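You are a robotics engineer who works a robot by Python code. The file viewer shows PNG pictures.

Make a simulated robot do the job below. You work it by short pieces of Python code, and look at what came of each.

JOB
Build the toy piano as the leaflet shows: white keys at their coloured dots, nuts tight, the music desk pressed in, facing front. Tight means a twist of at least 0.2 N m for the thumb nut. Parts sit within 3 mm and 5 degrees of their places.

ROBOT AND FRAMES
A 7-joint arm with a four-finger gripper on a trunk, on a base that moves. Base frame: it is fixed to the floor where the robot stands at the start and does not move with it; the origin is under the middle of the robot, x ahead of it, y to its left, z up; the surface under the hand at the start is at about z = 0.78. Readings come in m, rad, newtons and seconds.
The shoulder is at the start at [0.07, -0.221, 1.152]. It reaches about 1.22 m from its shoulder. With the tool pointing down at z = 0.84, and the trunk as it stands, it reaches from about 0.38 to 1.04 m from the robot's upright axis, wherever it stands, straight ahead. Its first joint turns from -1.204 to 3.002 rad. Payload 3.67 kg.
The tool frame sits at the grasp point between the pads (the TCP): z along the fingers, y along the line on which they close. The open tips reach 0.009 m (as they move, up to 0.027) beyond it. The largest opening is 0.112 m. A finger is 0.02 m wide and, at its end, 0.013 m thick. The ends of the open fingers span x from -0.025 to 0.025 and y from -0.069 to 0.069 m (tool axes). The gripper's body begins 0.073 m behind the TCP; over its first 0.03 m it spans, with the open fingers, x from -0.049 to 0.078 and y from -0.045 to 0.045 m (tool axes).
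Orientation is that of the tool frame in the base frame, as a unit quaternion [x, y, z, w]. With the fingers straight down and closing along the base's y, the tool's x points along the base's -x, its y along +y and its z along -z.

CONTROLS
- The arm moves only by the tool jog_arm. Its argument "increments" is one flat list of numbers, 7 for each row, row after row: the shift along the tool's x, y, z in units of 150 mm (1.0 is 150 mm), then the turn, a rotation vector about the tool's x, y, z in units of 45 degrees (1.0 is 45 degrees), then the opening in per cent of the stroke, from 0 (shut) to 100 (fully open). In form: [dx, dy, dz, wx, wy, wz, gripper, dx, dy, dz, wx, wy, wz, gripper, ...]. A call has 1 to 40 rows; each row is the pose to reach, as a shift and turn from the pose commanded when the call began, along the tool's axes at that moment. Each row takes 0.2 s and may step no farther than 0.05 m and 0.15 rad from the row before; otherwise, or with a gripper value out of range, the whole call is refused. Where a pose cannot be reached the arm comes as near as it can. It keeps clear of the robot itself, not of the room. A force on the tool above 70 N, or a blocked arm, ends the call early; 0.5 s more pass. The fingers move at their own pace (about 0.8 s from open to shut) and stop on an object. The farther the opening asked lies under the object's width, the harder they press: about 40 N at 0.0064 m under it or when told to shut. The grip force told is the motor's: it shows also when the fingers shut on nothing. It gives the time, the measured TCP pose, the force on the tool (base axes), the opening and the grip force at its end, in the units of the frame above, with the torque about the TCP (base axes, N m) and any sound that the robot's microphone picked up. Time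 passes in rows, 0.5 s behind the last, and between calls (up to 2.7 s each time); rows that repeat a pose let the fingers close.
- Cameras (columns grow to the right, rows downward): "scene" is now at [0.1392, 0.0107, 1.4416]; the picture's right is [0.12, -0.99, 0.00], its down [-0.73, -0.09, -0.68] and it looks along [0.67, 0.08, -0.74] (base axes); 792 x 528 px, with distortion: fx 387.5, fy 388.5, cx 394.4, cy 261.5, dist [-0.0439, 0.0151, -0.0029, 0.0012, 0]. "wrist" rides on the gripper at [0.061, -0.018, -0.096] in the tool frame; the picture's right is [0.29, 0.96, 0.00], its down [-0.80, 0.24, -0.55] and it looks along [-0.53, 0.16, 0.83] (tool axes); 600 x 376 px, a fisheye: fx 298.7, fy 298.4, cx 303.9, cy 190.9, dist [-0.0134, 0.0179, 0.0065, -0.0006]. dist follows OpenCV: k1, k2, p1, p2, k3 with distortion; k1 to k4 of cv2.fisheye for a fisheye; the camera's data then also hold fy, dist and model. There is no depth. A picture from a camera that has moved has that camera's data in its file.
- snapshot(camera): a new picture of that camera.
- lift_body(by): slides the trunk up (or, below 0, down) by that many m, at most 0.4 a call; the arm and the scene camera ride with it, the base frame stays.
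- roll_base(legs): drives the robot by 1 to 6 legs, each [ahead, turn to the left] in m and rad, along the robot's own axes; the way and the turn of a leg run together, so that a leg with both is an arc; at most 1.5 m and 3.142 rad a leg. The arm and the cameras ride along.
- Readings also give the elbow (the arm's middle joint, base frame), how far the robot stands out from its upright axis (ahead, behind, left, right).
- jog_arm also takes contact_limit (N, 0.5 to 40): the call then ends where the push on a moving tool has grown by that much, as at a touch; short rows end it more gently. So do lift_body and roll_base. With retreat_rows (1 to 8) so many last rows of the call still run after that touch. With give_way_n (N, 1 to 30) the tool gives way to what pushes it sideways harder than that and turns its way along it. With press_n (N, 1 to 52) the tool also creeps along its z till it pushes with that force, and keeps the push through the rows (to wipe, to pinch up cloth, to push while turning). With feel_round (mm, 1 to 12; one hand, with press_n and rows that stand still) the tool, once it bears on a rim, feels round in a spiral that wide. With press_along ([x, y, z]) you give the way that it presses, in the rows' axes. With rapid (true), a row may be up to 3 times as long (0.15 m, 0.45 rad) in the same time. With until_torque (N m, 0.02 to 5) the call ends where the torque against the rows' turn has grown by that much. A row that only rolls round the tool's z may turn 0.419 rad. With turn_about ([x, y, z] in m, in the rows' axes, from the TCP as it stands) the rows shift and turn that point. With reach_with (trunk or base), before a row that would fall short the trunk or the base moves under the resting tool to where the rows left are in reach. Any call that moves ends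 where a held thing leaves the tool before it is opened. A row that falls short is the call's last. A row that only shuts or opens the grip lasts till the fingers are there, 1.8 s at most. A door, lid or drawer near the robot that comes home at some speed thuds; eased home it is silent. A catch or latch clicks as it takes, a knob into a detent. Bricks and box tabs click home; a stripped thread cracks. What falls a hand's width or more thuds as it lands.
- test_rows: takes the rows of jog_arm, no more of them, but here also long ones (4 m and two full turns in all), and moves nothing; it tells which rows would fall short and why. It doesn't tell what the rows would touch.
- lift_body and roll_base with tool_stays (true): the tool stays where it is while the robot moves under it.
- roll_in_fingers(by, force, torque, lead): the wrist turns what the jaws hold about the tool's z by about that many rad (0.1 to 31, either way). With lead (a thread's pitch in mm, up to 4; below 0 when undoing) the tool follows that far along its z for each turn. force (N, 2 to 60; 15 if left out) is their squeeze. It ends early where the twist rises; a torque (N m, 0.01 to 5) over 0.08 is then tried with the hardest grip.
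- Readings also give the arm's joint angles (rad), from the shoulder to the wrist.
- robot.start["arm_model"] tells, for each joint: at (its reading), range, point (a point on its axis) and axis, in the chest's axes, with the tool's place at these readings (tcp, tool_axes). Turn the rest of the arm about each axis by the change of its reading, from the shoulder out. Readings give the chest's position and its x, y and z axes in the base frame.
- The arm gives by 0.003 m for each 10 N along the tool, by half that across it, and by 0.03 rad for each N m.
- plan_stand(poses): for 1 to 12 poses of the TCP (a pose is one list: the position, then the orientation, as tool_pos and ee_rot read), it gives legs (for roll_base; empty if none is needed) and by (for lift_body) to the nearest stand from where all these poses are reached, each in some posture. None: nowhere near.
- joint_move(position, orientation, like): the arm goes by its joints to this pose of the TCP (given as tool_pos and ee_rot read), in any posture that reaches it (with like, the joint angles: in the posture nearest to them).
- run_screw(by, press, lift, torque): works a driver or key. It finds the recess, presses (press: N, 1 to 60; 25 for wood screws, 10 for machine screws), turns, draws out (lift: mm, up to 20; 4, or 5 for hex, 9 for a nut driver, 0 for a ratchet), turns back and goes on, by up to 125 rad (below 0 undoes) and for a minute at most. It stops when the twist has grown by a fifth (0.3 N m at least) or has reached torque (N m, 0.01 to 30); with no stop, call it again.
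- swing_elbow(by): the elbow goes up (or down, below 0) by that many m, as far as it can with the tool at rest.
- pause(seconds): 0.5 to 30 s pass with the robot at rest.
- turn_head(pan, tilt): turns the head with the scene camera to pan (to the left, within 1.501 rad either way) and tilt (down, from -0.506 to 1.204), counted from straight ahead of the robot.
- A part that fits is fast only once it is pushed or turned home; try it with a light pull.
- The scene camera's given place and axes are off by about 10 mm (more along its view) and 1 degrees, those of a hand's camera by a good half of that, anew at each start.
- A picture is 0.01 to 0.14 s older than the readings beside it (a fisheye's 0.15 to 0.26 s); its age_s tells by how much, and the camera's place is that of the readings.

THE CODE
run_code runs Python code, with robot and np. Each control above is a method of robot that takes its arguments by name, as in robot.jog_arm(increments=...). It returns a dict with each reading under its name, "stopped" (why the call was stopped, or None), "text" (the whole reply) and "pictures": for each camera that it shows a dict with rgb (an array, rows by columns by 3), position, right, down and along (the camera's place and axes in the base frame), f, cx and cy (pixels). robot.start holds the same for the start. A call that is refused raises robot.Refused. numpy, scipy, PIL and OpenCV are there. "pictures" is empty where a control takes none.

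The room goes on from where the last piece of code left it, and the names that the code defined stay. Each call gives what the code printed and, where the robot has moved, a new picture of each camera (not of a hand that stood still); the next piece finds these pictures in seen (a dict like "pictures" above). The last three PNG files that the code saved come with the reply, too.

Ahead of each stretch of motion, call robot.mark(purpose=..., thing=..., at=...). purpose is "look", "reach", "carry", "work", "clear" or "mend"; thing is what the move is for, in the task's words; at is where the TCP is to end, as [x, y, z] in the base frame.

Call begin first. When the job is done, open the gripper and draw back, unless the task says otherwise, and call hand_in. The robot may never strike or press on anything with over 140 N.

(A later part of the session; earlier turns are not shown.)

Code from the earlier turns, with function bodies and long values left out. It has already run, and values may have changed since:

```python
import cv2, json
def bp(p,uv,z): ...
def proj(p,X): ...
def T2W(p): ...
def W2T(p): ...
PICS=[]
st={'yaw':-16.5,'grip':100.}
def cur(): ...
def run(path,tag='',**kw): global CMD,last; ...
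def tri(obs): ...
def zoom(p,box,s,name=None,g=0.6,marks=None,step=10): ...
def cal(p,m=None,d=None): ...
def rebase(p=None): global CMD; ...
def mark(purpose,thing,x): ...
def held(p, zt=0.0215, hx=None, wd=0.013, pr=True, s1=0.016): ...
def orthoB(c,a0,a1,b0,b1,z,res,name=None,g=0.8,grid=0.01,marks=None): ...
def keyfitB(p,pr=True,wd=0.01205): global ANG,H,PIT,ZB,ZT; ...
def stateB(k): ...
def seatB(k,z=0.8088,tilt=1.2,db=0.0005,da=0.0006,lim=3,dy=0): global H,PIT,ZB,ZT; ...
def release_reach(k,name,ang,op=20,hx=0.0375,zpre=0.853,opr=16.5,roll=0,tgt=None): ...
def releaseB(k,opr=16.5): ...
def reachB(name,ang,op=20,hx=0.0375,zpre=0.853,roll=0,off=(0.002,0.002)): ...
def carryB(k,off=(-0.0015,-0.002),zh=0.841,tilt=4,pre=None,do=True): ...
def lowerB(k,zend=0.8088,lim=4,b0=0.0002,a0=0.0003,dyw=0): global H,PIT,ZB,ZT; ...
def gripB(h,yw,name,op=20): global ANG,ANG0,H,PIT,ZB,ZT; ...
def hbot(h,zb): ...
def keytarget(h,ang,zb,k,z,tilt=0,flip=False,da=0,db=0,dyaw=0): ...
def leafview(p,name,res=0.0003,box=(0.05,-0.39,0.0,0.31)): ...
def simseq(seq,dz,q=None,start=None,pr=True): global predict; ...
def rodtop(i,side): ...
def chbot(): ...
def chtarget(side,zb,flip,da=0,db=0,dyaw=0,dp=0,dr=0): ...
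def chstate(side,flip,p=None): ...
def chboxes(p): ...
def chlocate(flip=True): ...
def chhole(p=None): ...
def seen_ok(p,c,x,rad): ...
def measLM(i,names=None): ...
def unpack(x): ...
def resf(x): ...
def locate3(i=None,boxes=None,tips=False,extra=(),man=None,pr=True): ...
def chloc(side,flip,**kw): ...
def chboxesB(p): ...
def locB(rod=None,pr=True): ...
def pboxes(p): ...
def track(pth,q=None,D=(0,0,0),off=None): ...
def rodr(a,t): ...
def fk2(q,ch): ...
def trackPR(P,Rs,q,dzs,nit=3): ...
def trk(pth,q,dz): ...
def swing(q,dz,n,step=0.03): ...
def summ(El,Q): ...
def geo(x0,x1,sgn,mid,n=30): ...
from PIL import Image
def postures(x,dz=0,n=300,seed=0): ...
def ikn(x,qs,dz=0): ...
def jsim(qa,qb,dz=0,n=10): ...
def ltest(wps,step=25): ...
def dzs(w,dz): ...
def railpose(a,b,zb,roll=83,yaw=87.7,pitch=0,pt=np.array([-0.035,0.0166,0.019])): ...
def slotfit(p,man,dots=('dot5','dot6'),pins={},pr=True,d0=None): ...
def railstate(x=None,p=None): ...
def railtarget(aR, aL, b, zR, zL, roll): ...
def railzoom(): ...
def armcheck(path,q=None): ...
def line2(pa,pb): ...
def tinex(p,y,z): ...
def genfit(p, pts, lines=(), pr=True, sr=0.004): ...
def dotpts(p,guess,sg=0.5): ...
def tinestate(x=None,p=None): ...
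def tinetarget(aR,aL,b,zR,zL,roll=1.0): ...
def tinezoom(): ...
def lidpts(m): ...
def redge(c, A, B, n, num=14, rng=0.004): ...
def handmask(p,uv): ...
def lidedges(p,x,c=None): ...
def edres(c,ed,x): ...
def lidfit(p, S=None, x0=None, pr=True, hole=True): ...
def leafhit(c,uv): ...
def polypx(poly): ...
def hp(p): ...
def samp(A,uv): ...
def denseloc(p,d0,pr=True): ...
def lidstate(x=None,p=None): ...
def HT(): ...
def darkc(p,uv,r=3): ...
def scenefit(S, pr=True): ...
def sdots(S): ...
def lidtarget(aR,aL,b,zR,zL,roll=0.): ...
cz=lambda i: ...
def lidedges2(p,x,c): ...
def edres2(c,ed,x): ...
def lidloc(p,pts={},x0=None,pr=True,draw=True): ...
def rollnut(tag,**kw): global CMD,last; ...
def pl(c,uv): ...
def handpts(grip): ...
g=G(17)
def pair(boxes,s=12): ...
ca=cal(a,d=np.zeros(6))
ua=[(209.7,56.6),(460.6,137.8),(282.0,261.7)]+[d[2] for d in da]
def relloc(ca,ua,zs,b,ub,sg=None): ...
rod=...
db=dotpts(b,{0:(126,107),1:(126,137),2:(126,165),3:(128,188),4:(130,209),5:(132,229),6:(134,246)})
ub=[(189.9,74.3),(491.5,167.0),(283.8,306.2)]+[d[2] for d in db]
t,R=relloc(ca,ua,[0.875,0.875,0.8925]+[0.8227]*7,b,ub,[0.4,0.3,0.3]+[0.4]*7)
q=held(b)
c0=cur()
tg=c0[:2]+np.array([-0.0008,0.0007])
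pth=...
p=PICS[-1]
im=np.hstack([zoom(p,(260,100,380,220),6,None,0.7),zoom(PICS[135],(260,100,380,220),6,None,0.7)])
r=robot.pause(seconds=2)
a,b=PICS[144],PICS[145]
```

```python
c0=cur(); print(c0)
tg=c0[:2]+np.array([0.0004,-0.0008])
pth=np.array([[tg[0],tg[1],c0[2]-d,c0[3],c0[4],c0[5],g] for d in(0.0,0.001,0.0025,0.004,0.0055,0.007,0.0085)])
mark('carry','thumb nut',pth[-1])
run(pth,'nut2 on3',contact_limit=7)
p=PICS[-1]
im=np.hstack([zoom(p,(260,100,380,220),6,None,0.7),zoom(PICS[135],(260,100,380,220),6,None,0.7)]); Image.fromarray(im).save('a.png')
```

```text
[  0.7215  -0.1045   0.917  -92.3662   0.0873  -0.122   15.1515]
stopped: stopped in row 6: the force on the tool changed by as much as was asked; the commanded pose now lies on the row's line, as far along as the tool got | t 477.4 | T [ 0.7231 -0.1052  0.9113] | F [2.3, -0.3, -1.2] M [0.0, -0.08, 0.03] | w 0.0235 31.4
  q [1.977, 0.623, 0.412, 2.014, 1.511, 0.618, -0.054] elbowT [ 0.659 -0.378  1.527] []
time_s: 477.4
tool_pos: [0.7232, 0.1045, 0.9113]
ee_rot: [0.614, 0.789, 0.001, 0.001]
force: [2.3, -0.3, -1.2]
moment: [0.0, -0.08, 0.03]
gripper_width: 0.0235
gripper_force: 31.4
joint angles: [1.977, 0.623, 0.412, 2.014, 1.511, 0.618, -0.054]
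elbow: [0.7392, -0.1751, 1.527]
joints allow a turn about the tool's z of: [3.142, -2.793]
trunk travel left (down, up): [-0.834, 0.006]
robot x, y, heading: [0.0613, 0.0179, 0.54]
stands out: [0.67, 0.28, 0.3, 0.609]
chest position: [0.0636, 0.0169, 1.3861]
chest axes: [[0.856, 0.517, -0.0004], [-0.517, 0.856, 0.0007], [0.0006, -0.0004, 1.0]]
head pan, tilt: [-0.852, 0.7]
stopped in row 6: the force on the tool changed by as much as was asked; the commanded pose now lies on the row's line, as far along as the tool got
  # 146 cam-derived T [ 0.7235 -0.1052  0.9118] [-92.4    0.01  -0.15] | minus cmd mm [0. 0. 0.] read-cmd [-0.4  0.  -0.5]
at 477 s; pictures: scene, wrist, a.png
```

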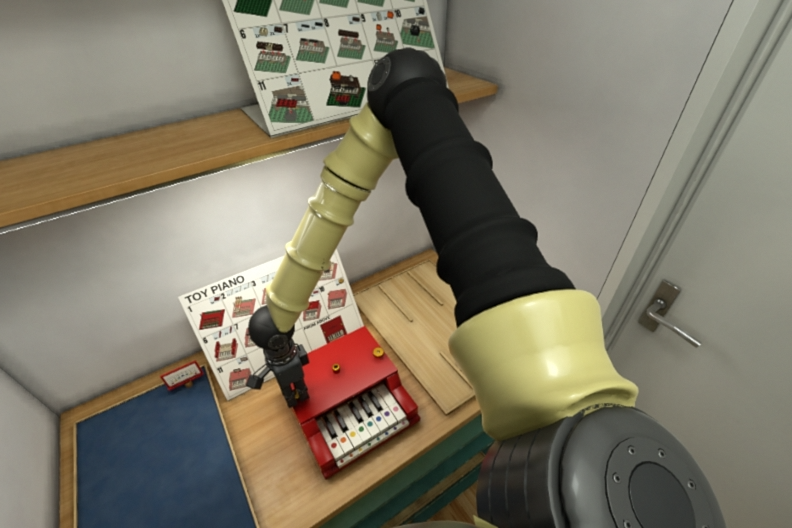

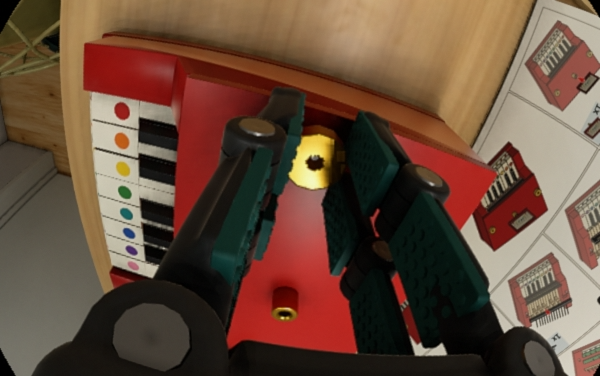

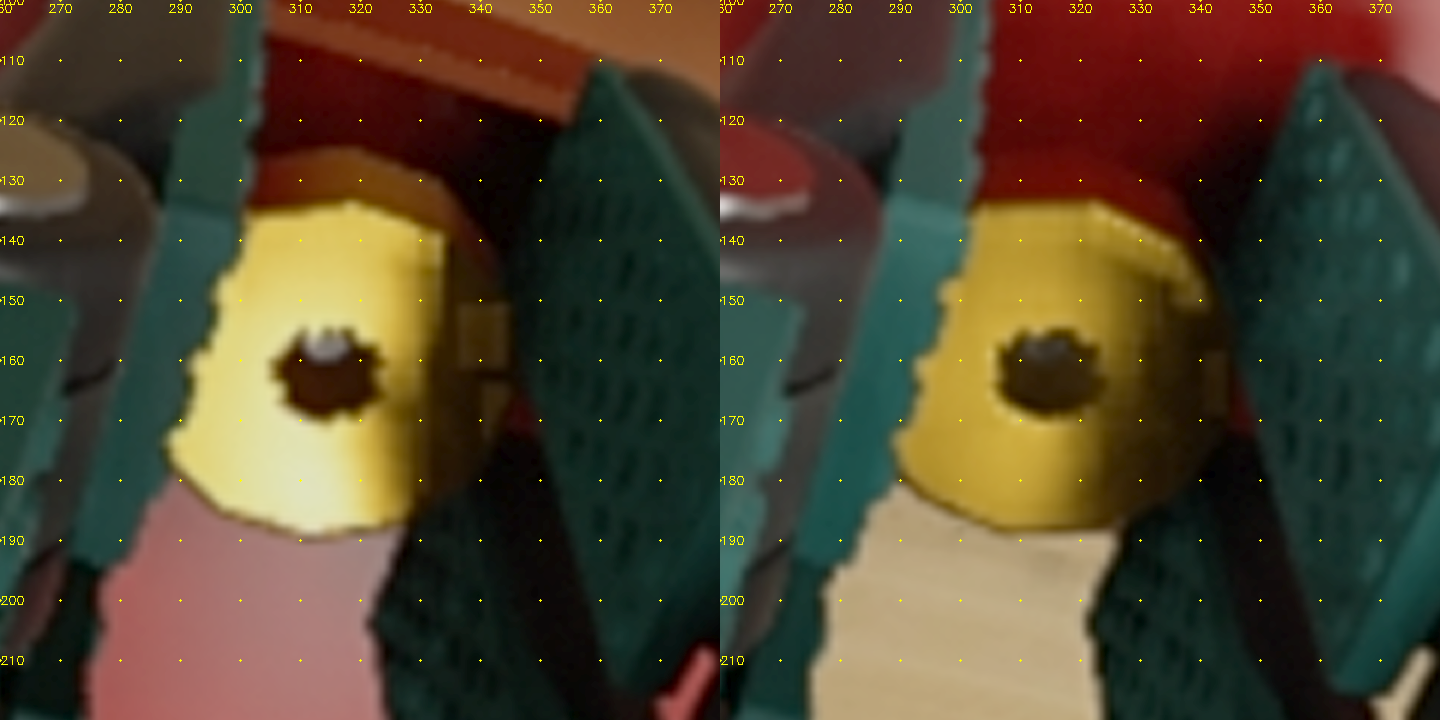

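```python
rollnut('nut2 turned',by=31,force=15,torque=0.3,lead=1.0)
```

```text
time_s: 540.1
tool_pos: [0.7246, 0.1061, 0.9071]
ee_rot: [0.881, -0.472, -0.003, 0.004]
force: [-0.4, 0.5, 0.4]
mean force: [0.37, -0.09, -0.45]
moment: [-0.02, 0.0, 0.0]
gripper_width: 0.0357
gripper_force: 0.0
joint angles: [1.957, 0.644, 0.442, 2.002, 1.527, 0.648, 2.719]
elbow: [0.7397, -0.1829, 1.5135]
trunk travel left (down, up): [-0.834, 0.006]
robot x, y, heading: [0.0613, 0.0179, 0.54]
stands out: [0.675, 0.28, 0.3, 0.618]
chest position: [0.0634, 0.0169, 1.3862]
chest axes: [[0.856, 0.5169, -0.0002], [-0.5169, 0.856, 0.0006], [0.0005, -0.0004, 1.0]]
head pan, tilt: [-0.852, 0.7]
fingers rolled: 21.642
strokes: 8
[   0.7245   -0.1028    0.9078 -252.9013    0.1368   -0.5345   31.8182]
at 540 s; pictures: scene, wrist, b.png, a.png
```

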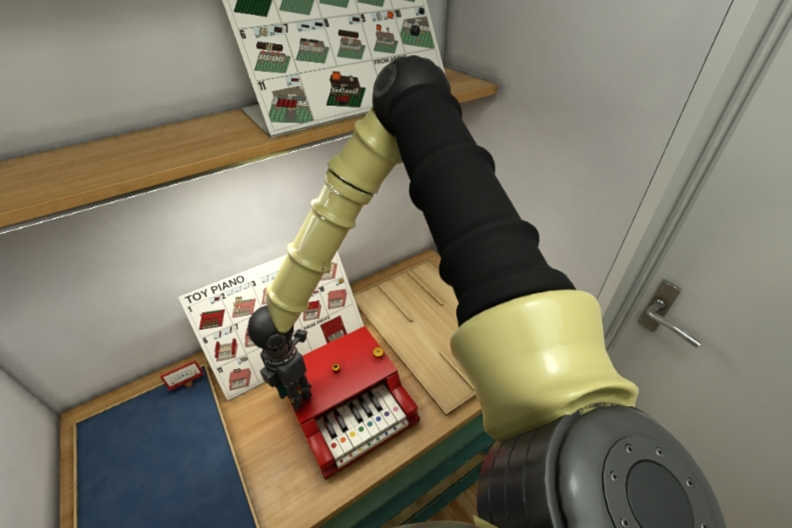

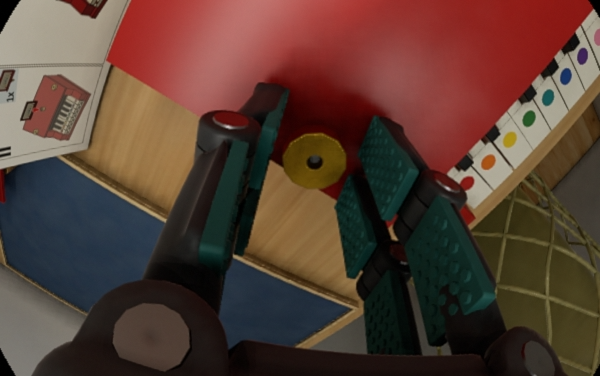

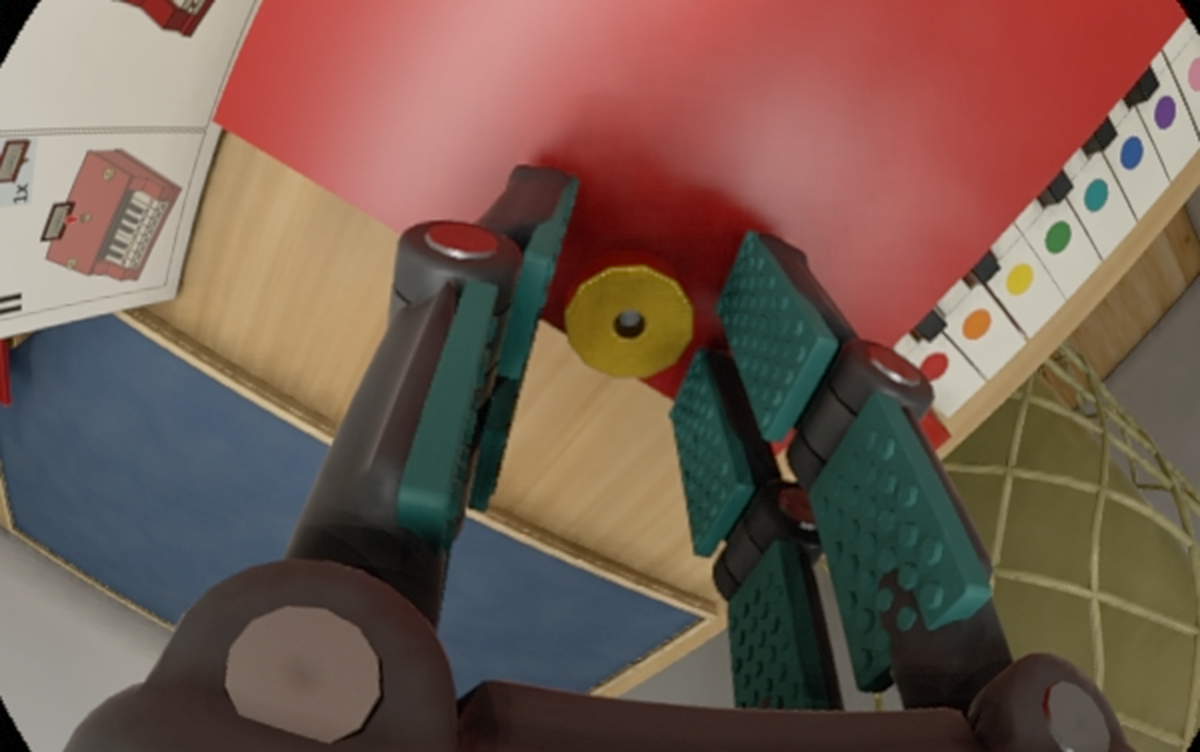

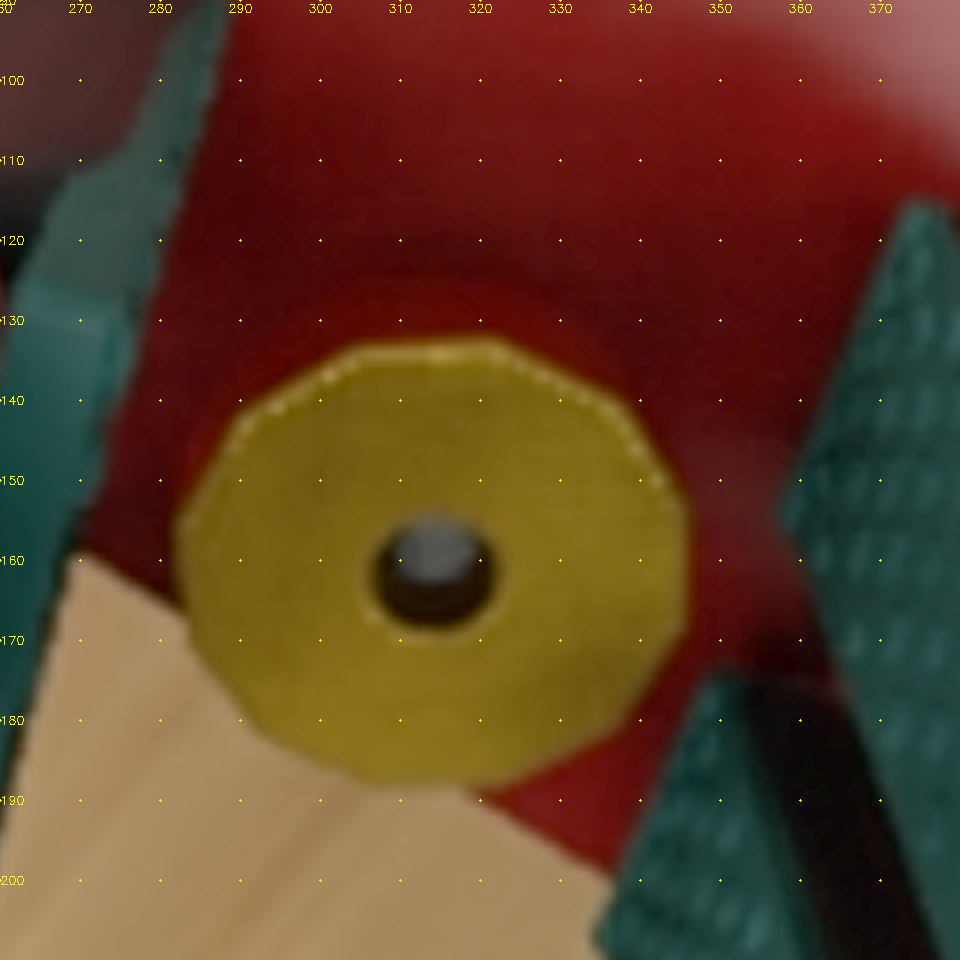

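```python
rollnut('nut2 turned2',by=15,force=15,torque=0.3,lead=1.0)
p=PICS[-1]
im=np.hstack([zoom(p,(260,100,380,220),6,None,0.7),zoom(PICS[137],(260,100,380,220),6,None,0.7)]); Image.fromarray(im).save('a.png')
```

```text
time_s: 569.6
tool_pos: [0.7249, 0.106, 0.908]
ee_rot: [0.459, 0.888, -0.003, -0.001]
force: [0.1, 0.0, 0.7]
mean force: [-0.28, 0.46, -0.02]
moment: [0.0, 0.03, 0.0]
gripper_width: 0.0351
gripper_force: 0.0
joint angles: [1.983, 0.597, 0.387, 2.005, 1.543, 0.592, -0.438]
elbow: [0.738, -0.1611, 1.5305]
trunk travel left (down, up): [-0.834, 0.006]
robot x, y, heading: [0.0613, 0.0179, 0.54]
stands out: [0.673, 0.28, 0.3, 0.598]
chest position: [0.0632, 0.017, 1.3862]
chest axes: [[0.856, 0.5169, -0.0001], [-0.5169, 0.856, 0.0004], [0.0003, -0.0003, 1.0]]
head pan, tilt: [-0.852, 0.7]
fingers rolled: 4.136
strokes: 4
stopped: the twist at the wrist rose to the torque asked for
[   0.7238   -0.1044    0.9087 -431.2847    0.0743    0.297    31.2834]
at 570 s; pictures: scene, wrist, b.png, a.png
```

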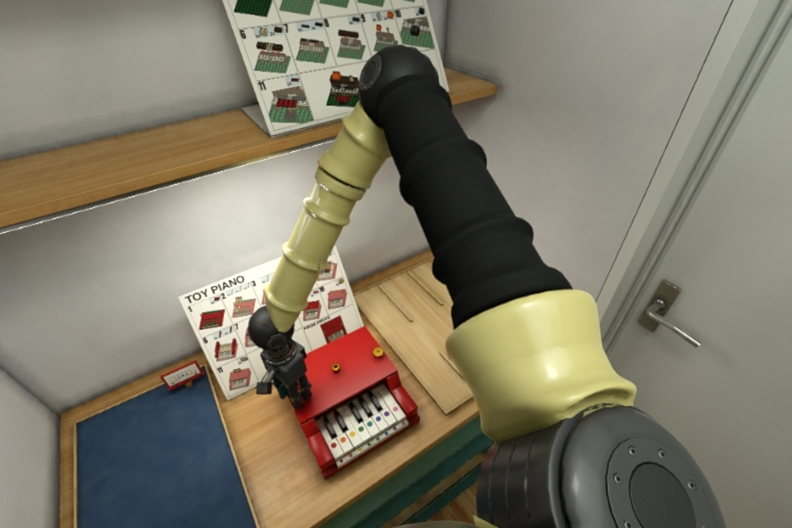

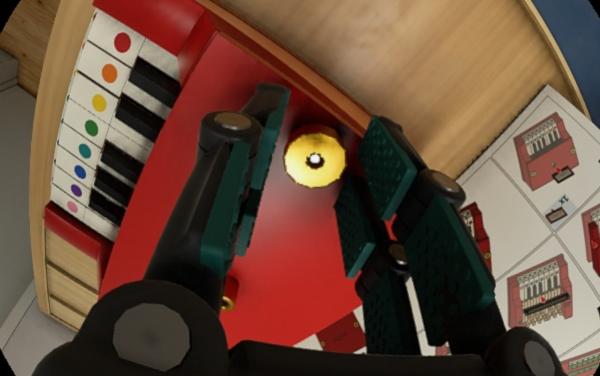

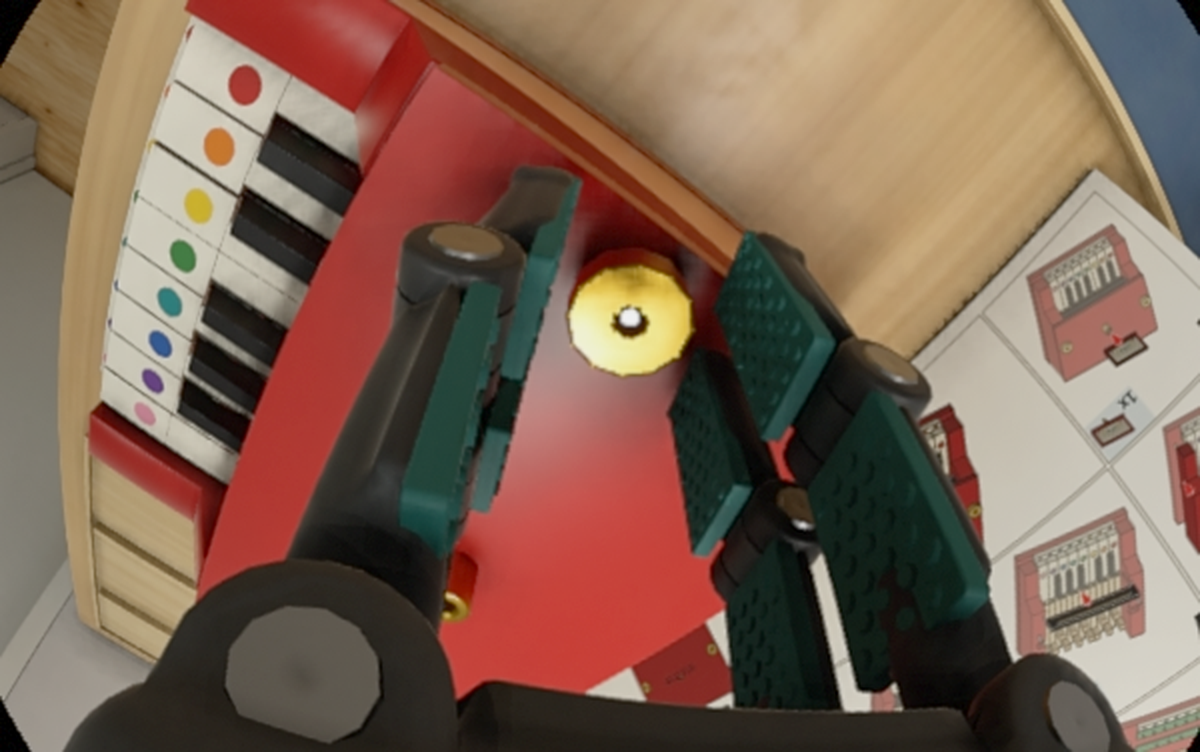

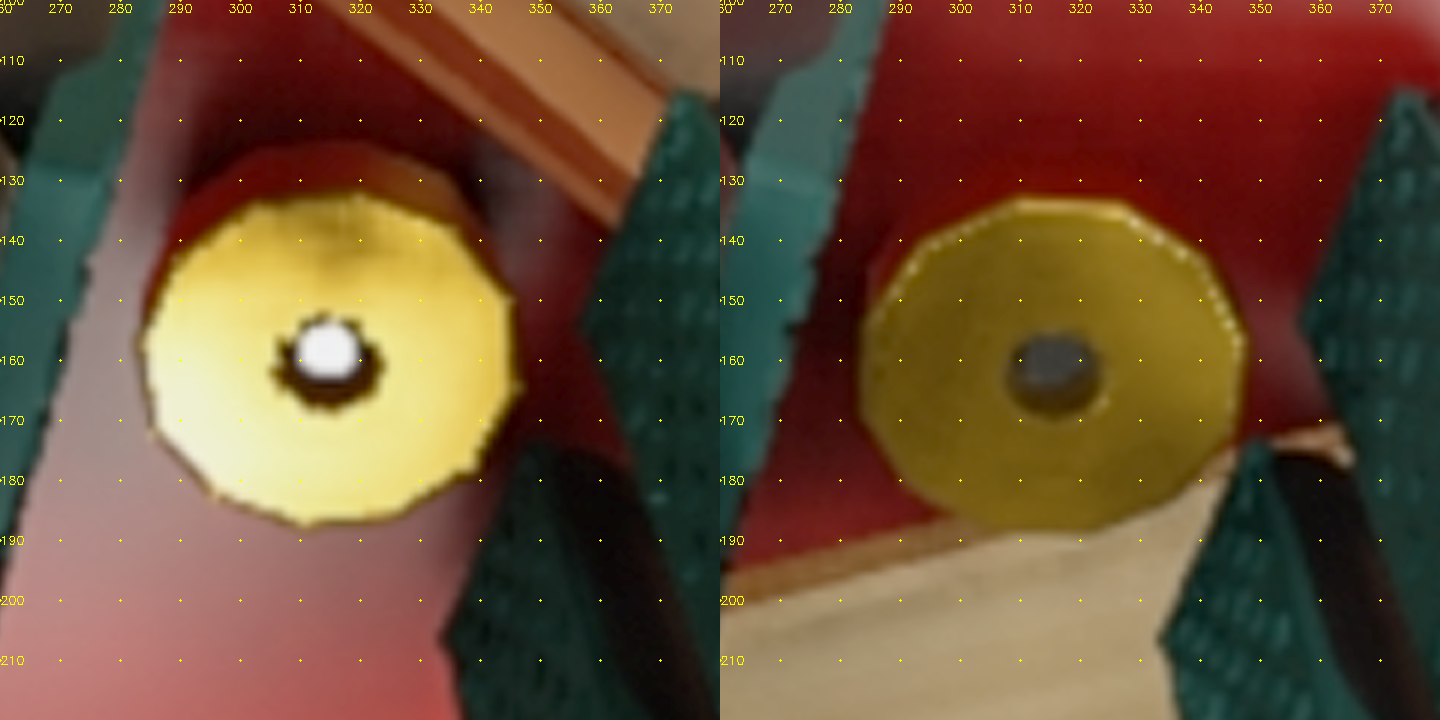

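```python
st['yaw']+=360; print(cur())
D0=T2W(np.array([0.978,0.1126,0.83]))
views=[]
for i,p_ in enumerate(PICS):
    c_=cal(p_,d=np.zeros(6)); dv=D0-np.array(c_['position']); 
    if dv@np.array(c_['along'])>0.01:
        uv=proj(c_,D0)[0]
        if 10<uv[0]<590 and 10<uv[1]<366 and np.linalg.norm(dv)<0.4: views.append(i); print(i,p_['tag'],uv.round(),round(np.linalg.norm(dv),3),W2T(np.array(c_['position'])).round(3))
```

```text
[  0.7238  -0.1044   0.9087 -71.2847   0.0743   0.297   31.2834]
1 leafA [482. 173.] 0.37 [ 0.727 -0.083  1.018]
14 orange pre [350. 313.] 0.194 [0.918 0.266 0.932]
15 orange white key grip [350. 345.] 0.188 [0.917 0.27  0.913]
27 green white key pre [455. 311.] 0.228 [0.829 0.251 0.933]
28 green white key grip [466. 332.] 0.219 [0.83  0.25  0.914]
46 purple rear [571. 223.] 0.25 [0.763 0.165 0.947]
47 purple pre [526. 317.] 0.243 [0.782 0.229 0.914]
48 purple grip [526. 317.] 0.243 [0.782 0.229 0.914]
53 pink white key pre [557. 305.] 0.316 [0.708 0.242 0.931]
54 pink white key grip [568. 314.] 0.311 [0.707 0.24  0.914]
59 b1 pre [549. 274.] 0.28 [0.742 0.213 0.944]
60 black key grip [559. 296.] 0.27 [0.745 0.214 0.921]
66 b2 pre [400. 297.] 0.21 [0.874 0.254 0.945]
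67 black key grip [412. 328.] 0.203 [0.869 0.256 0.922]
71 b3 pre [281. 287.] 0.183 [0.956 0.256 0.941]
72 black key grip [279. 313.] 0.17 [0.957 0.255 0.921]
76 b4 pre [230. 277.] 0.183 [0.986 0.256 0.942]
77 black key grip [225. 303.] 0.169 [0.987 0.254 0.921]
139 nut2 pre [451. 122.] 0.131 [0.917 0.151 0.939]
140 nut2 down [481. 152.] 0.106 [0.918 0.149 0.909]
141 nut2 grip [481. 150.] 0.104 [0.92  0.148 0.908]
at 570 s; pictures: none, as the robot has not moved
```

```python
def crop(i,X,h=55,s=6,g=0.55,marks=None):
    c_=cal(PICS[i],d=np.zeros(6)); uv=proj(c_,T2W(np.array(X)))[0].round().astype(int)
    im=zoom(PICS[i],(uv[0]-h,uv[1]-h,uv[0]+h,uv[1]+h),s,None,g,marks=None if marks is None else proj(c_,T2W(np.array(marks)))); cv2.putText(im,'#%d'%i,(40,40),0,0.8,(0,255,255),2); return im
X=[0.978,0.1126,0.825]
Image.fromarray(np.hstack([crop(76,X,60,6),crop(77,X,60,6)])).save('a.png')
Image.fromarray(np.hstack([crop(71,X,60,6),crop(72,X,60,6)])).save('b.png')
Image.fromarray(np.hstack([crop(66,X,60,6),crop(46,X,60,6)])).save('c.png')
```

```text
at 570 s; pictures: a.png, b.png, c.png
```

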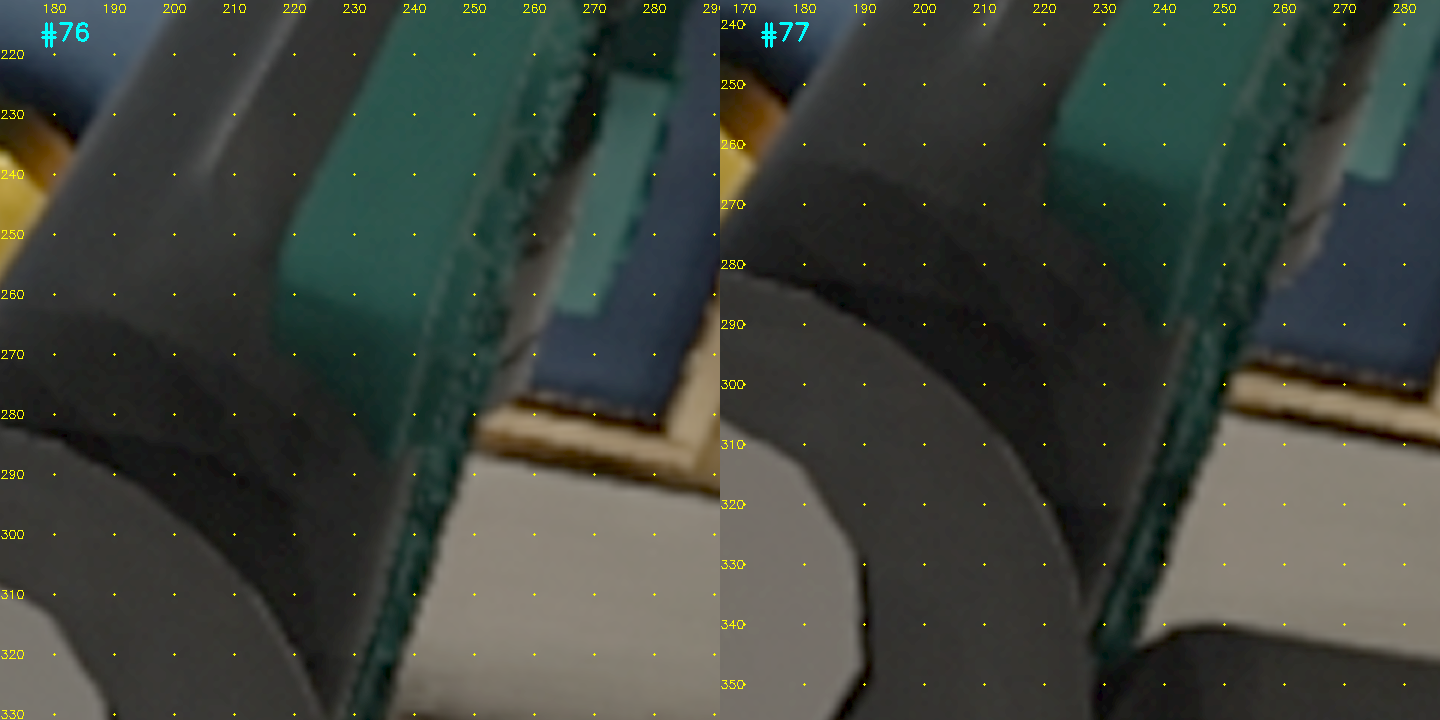

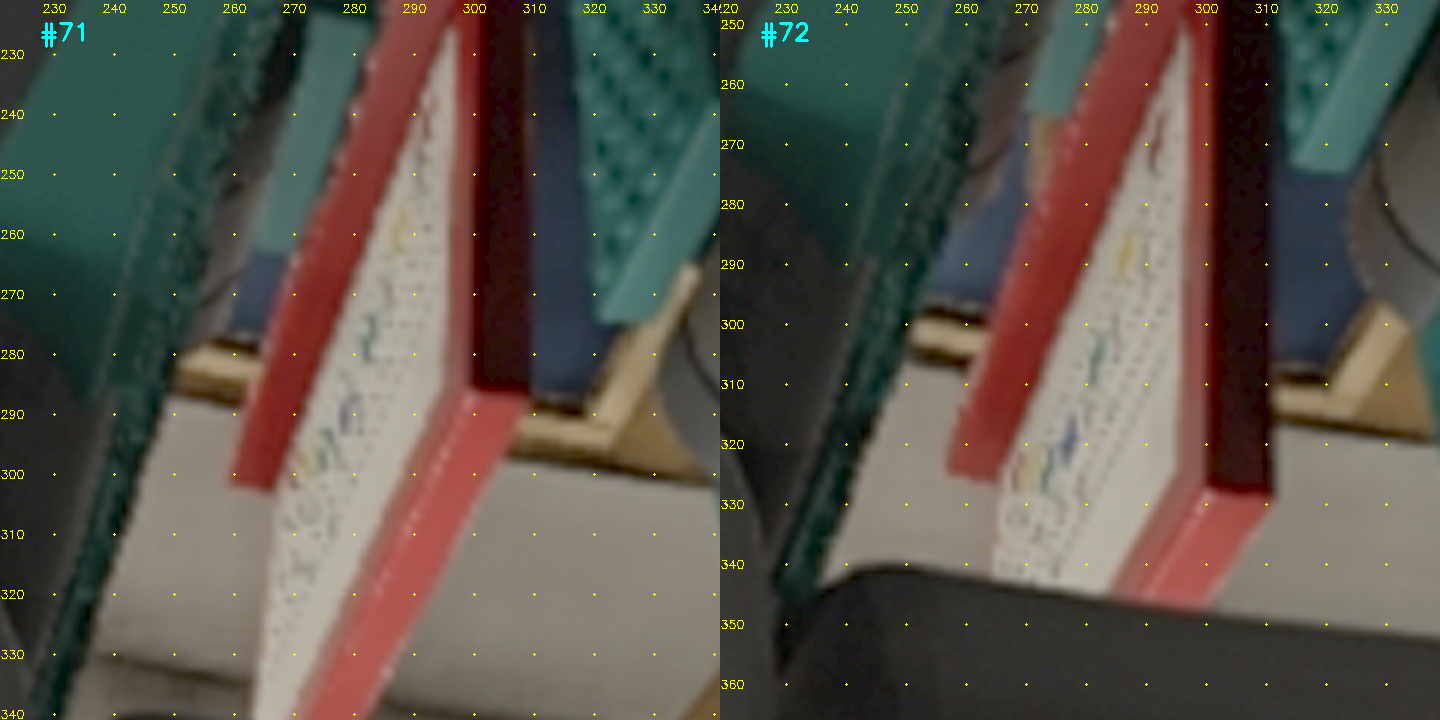

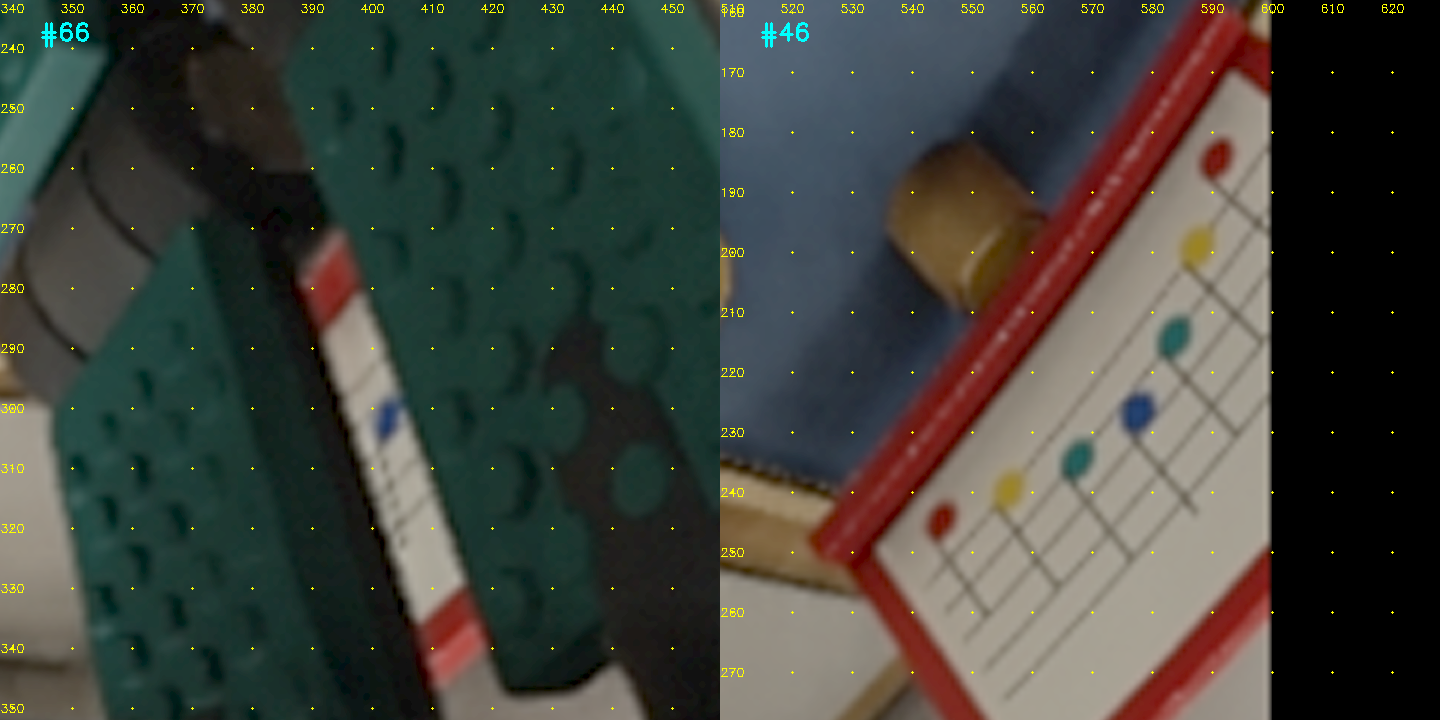

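```python
cz0=lambda i: cal(PICS[i],d=np.zeros(6))
obs={
'r':{139:(456.3,44.8),140:(493.8,53.7),46:(590.5,184.4)},
'y':{139:(458,69.3),140:(495.8,86),46:(587.5,199.2)},
't':{139:(458.8,95.5),140:(496.2,120.4),46:(583.6,214.0),71:(282.5,277.2),72:(281.8,305.5)},
'b':{139:(456.2,120.6),140:(491.3,151.5),46:(577.5,226.5),71:(279,290),72:(277,319.7),66:(402.7,301.8)},
't2':{139:(448.2,140),140:(478.2,173.8),46:(567.7,234.4)},
'y2':{139:(438.5,154.5),46:(556,239.7)},
'r2':{139:(429.6,165.5),46:(544.8,244.6)},
'pTL':{139:(515.6,33.2),140:(590.2,46.6),71:(295,284.5),72:(295.3,324)},
'TLf':{139:(529.5,17.3),71:(299.3,286),72:(300.3,327.3)},
'TLb':{139:(540,20.5),71:(309.7,287),72:(311.3,328.6)},
}
for k,o in obs.items():
    X,r=tri([(cz0(i),np.array(u,float)) for i,u in o.items()]); print(k,W2T(X).round(4),[x.tolist() for x in r])
X=[0.978,0.1126,0.825]
Image.fromarray(np.hstack([crop(14,X,60,6),crop(27,X,60,6)])).save('a.png')
Image.fromarray(np.hstack([crop(59,X,60,6),crop(1,X,60,6)])).save('b.png')
```

```text
r [0.9772 0.1444 0.8249] [[0.0, 1.0], [-0.8, 1.5], [0.8, -1.0]]
y [0.9769 0.1349 0.8299] [[-0.0, 1.2], [-0.7, 1.4], [0.8, -1.1]]
t [0.9774 0.1252 0.8334] [[-0.1, 0.7], [-1.3, 0.2], [0.1, -2.1], [1.0, 1.5], [-0.3, 0.9]]
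b [0.9771 0.1155 0.8359] [[0.1, 0.5], [-1.1, 0.6], [0.2, -1.9], [0.5, 1.9], [0.2, -0.2], [-0.3, 0.1]]
t2 [0.9765 0.1058 0.8342] [[0.2, 1.0], [-0.4, 1.7], [0.4, -1.3]]
y2 [0.9761 0.096  0.8293] [[-0.2, 2.0], [0.4, -1.1]]
r2 [0.9757 0.0867 0.8239] [[-0.3, 3.1], [0.6, -1.8]]
pTL [0.9784 0.1543 0.8602] [[0.1, -0.6], [-1.9, -0.9], [0.9, 1.6], [-0.5, -0.6]]
TLf [0.9791 0.1597 0.8646] [[-0.3, -0.4], [0.8, 0.9], [-0.8, -0.8]]
TLb [0.9833 0.1598 0.8645] [[-0.3, -0.4], [0.5, 1.2], [-0.4, -1.0]]
at 570 s; pictures: a.png, b.png
```

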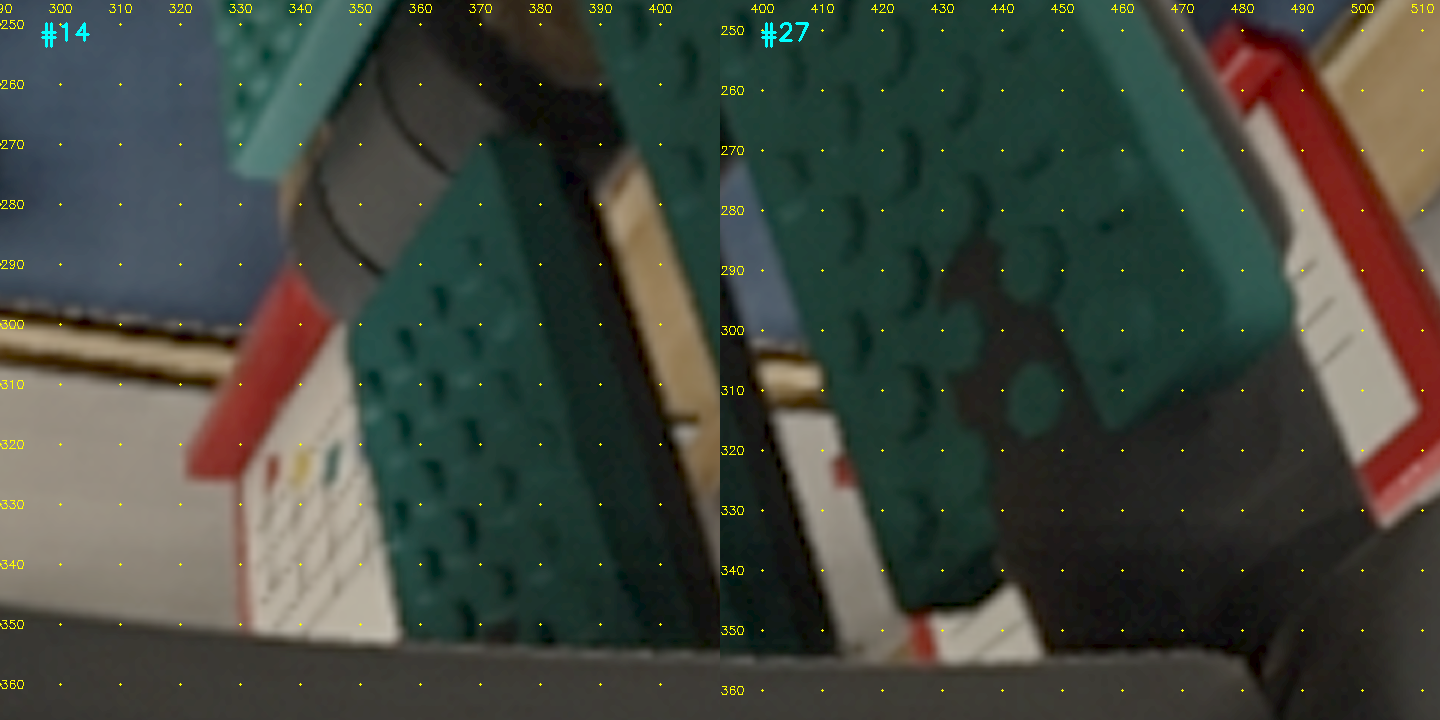

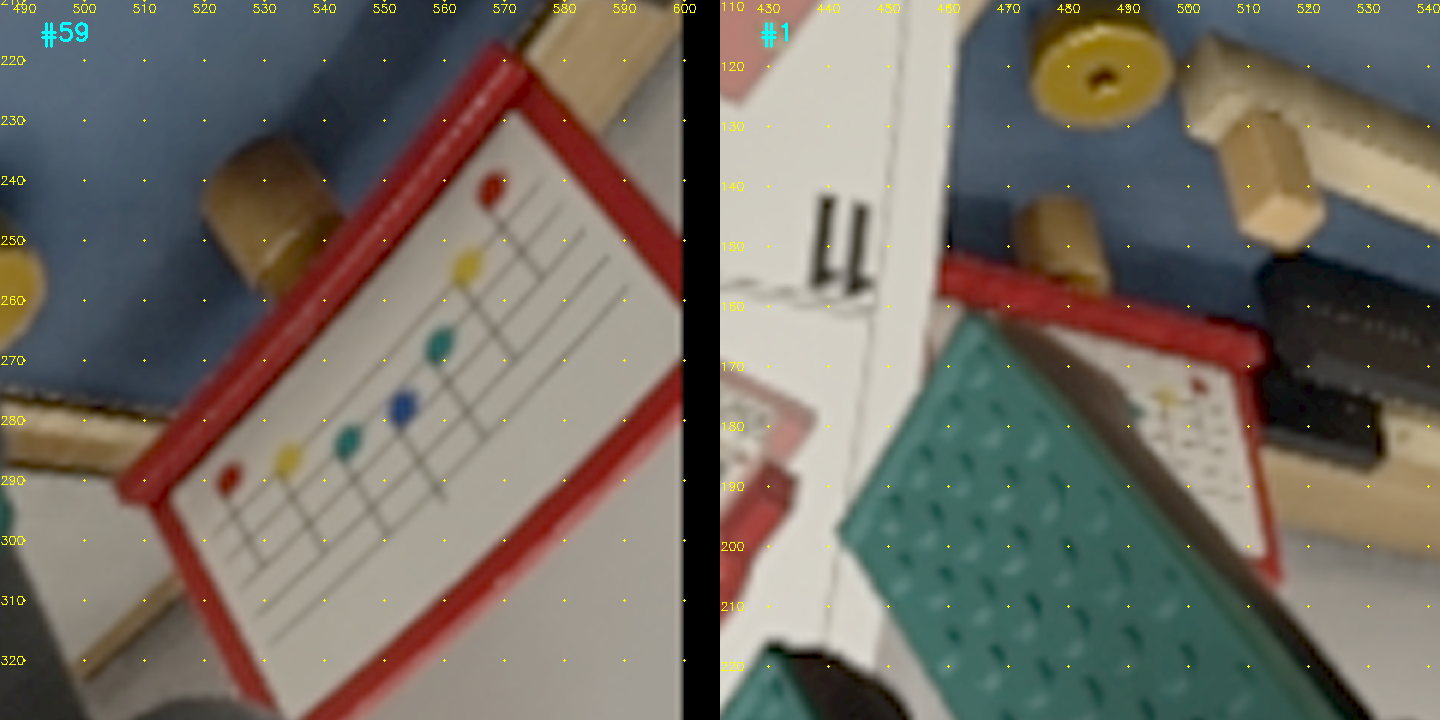

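```python
def rz(i,box,s,k=0,g=0.8): return np.ascontiguousarray(np.rot90(zoom(PICS[i],box,s,None,g,step=0),k))
Image.fromarray(np.hstack([rz(143,(505,10,605,140),7,1),rz(143,(460,130,560,260),7,1)])).save('a.png')
X=[0.979,0.1155,0.803]
Image.fromarray(np.vstack([np.hstack([crop(46,X,25,13,0.5),crop(59,X,25,13,0.5)]),np.hstack([crop(139,X,25,13,0.4),crop(140,X,25,13,0.4)])])).save('b.png')
```

```text
at 570 s; pictures: a.png, b.png
```

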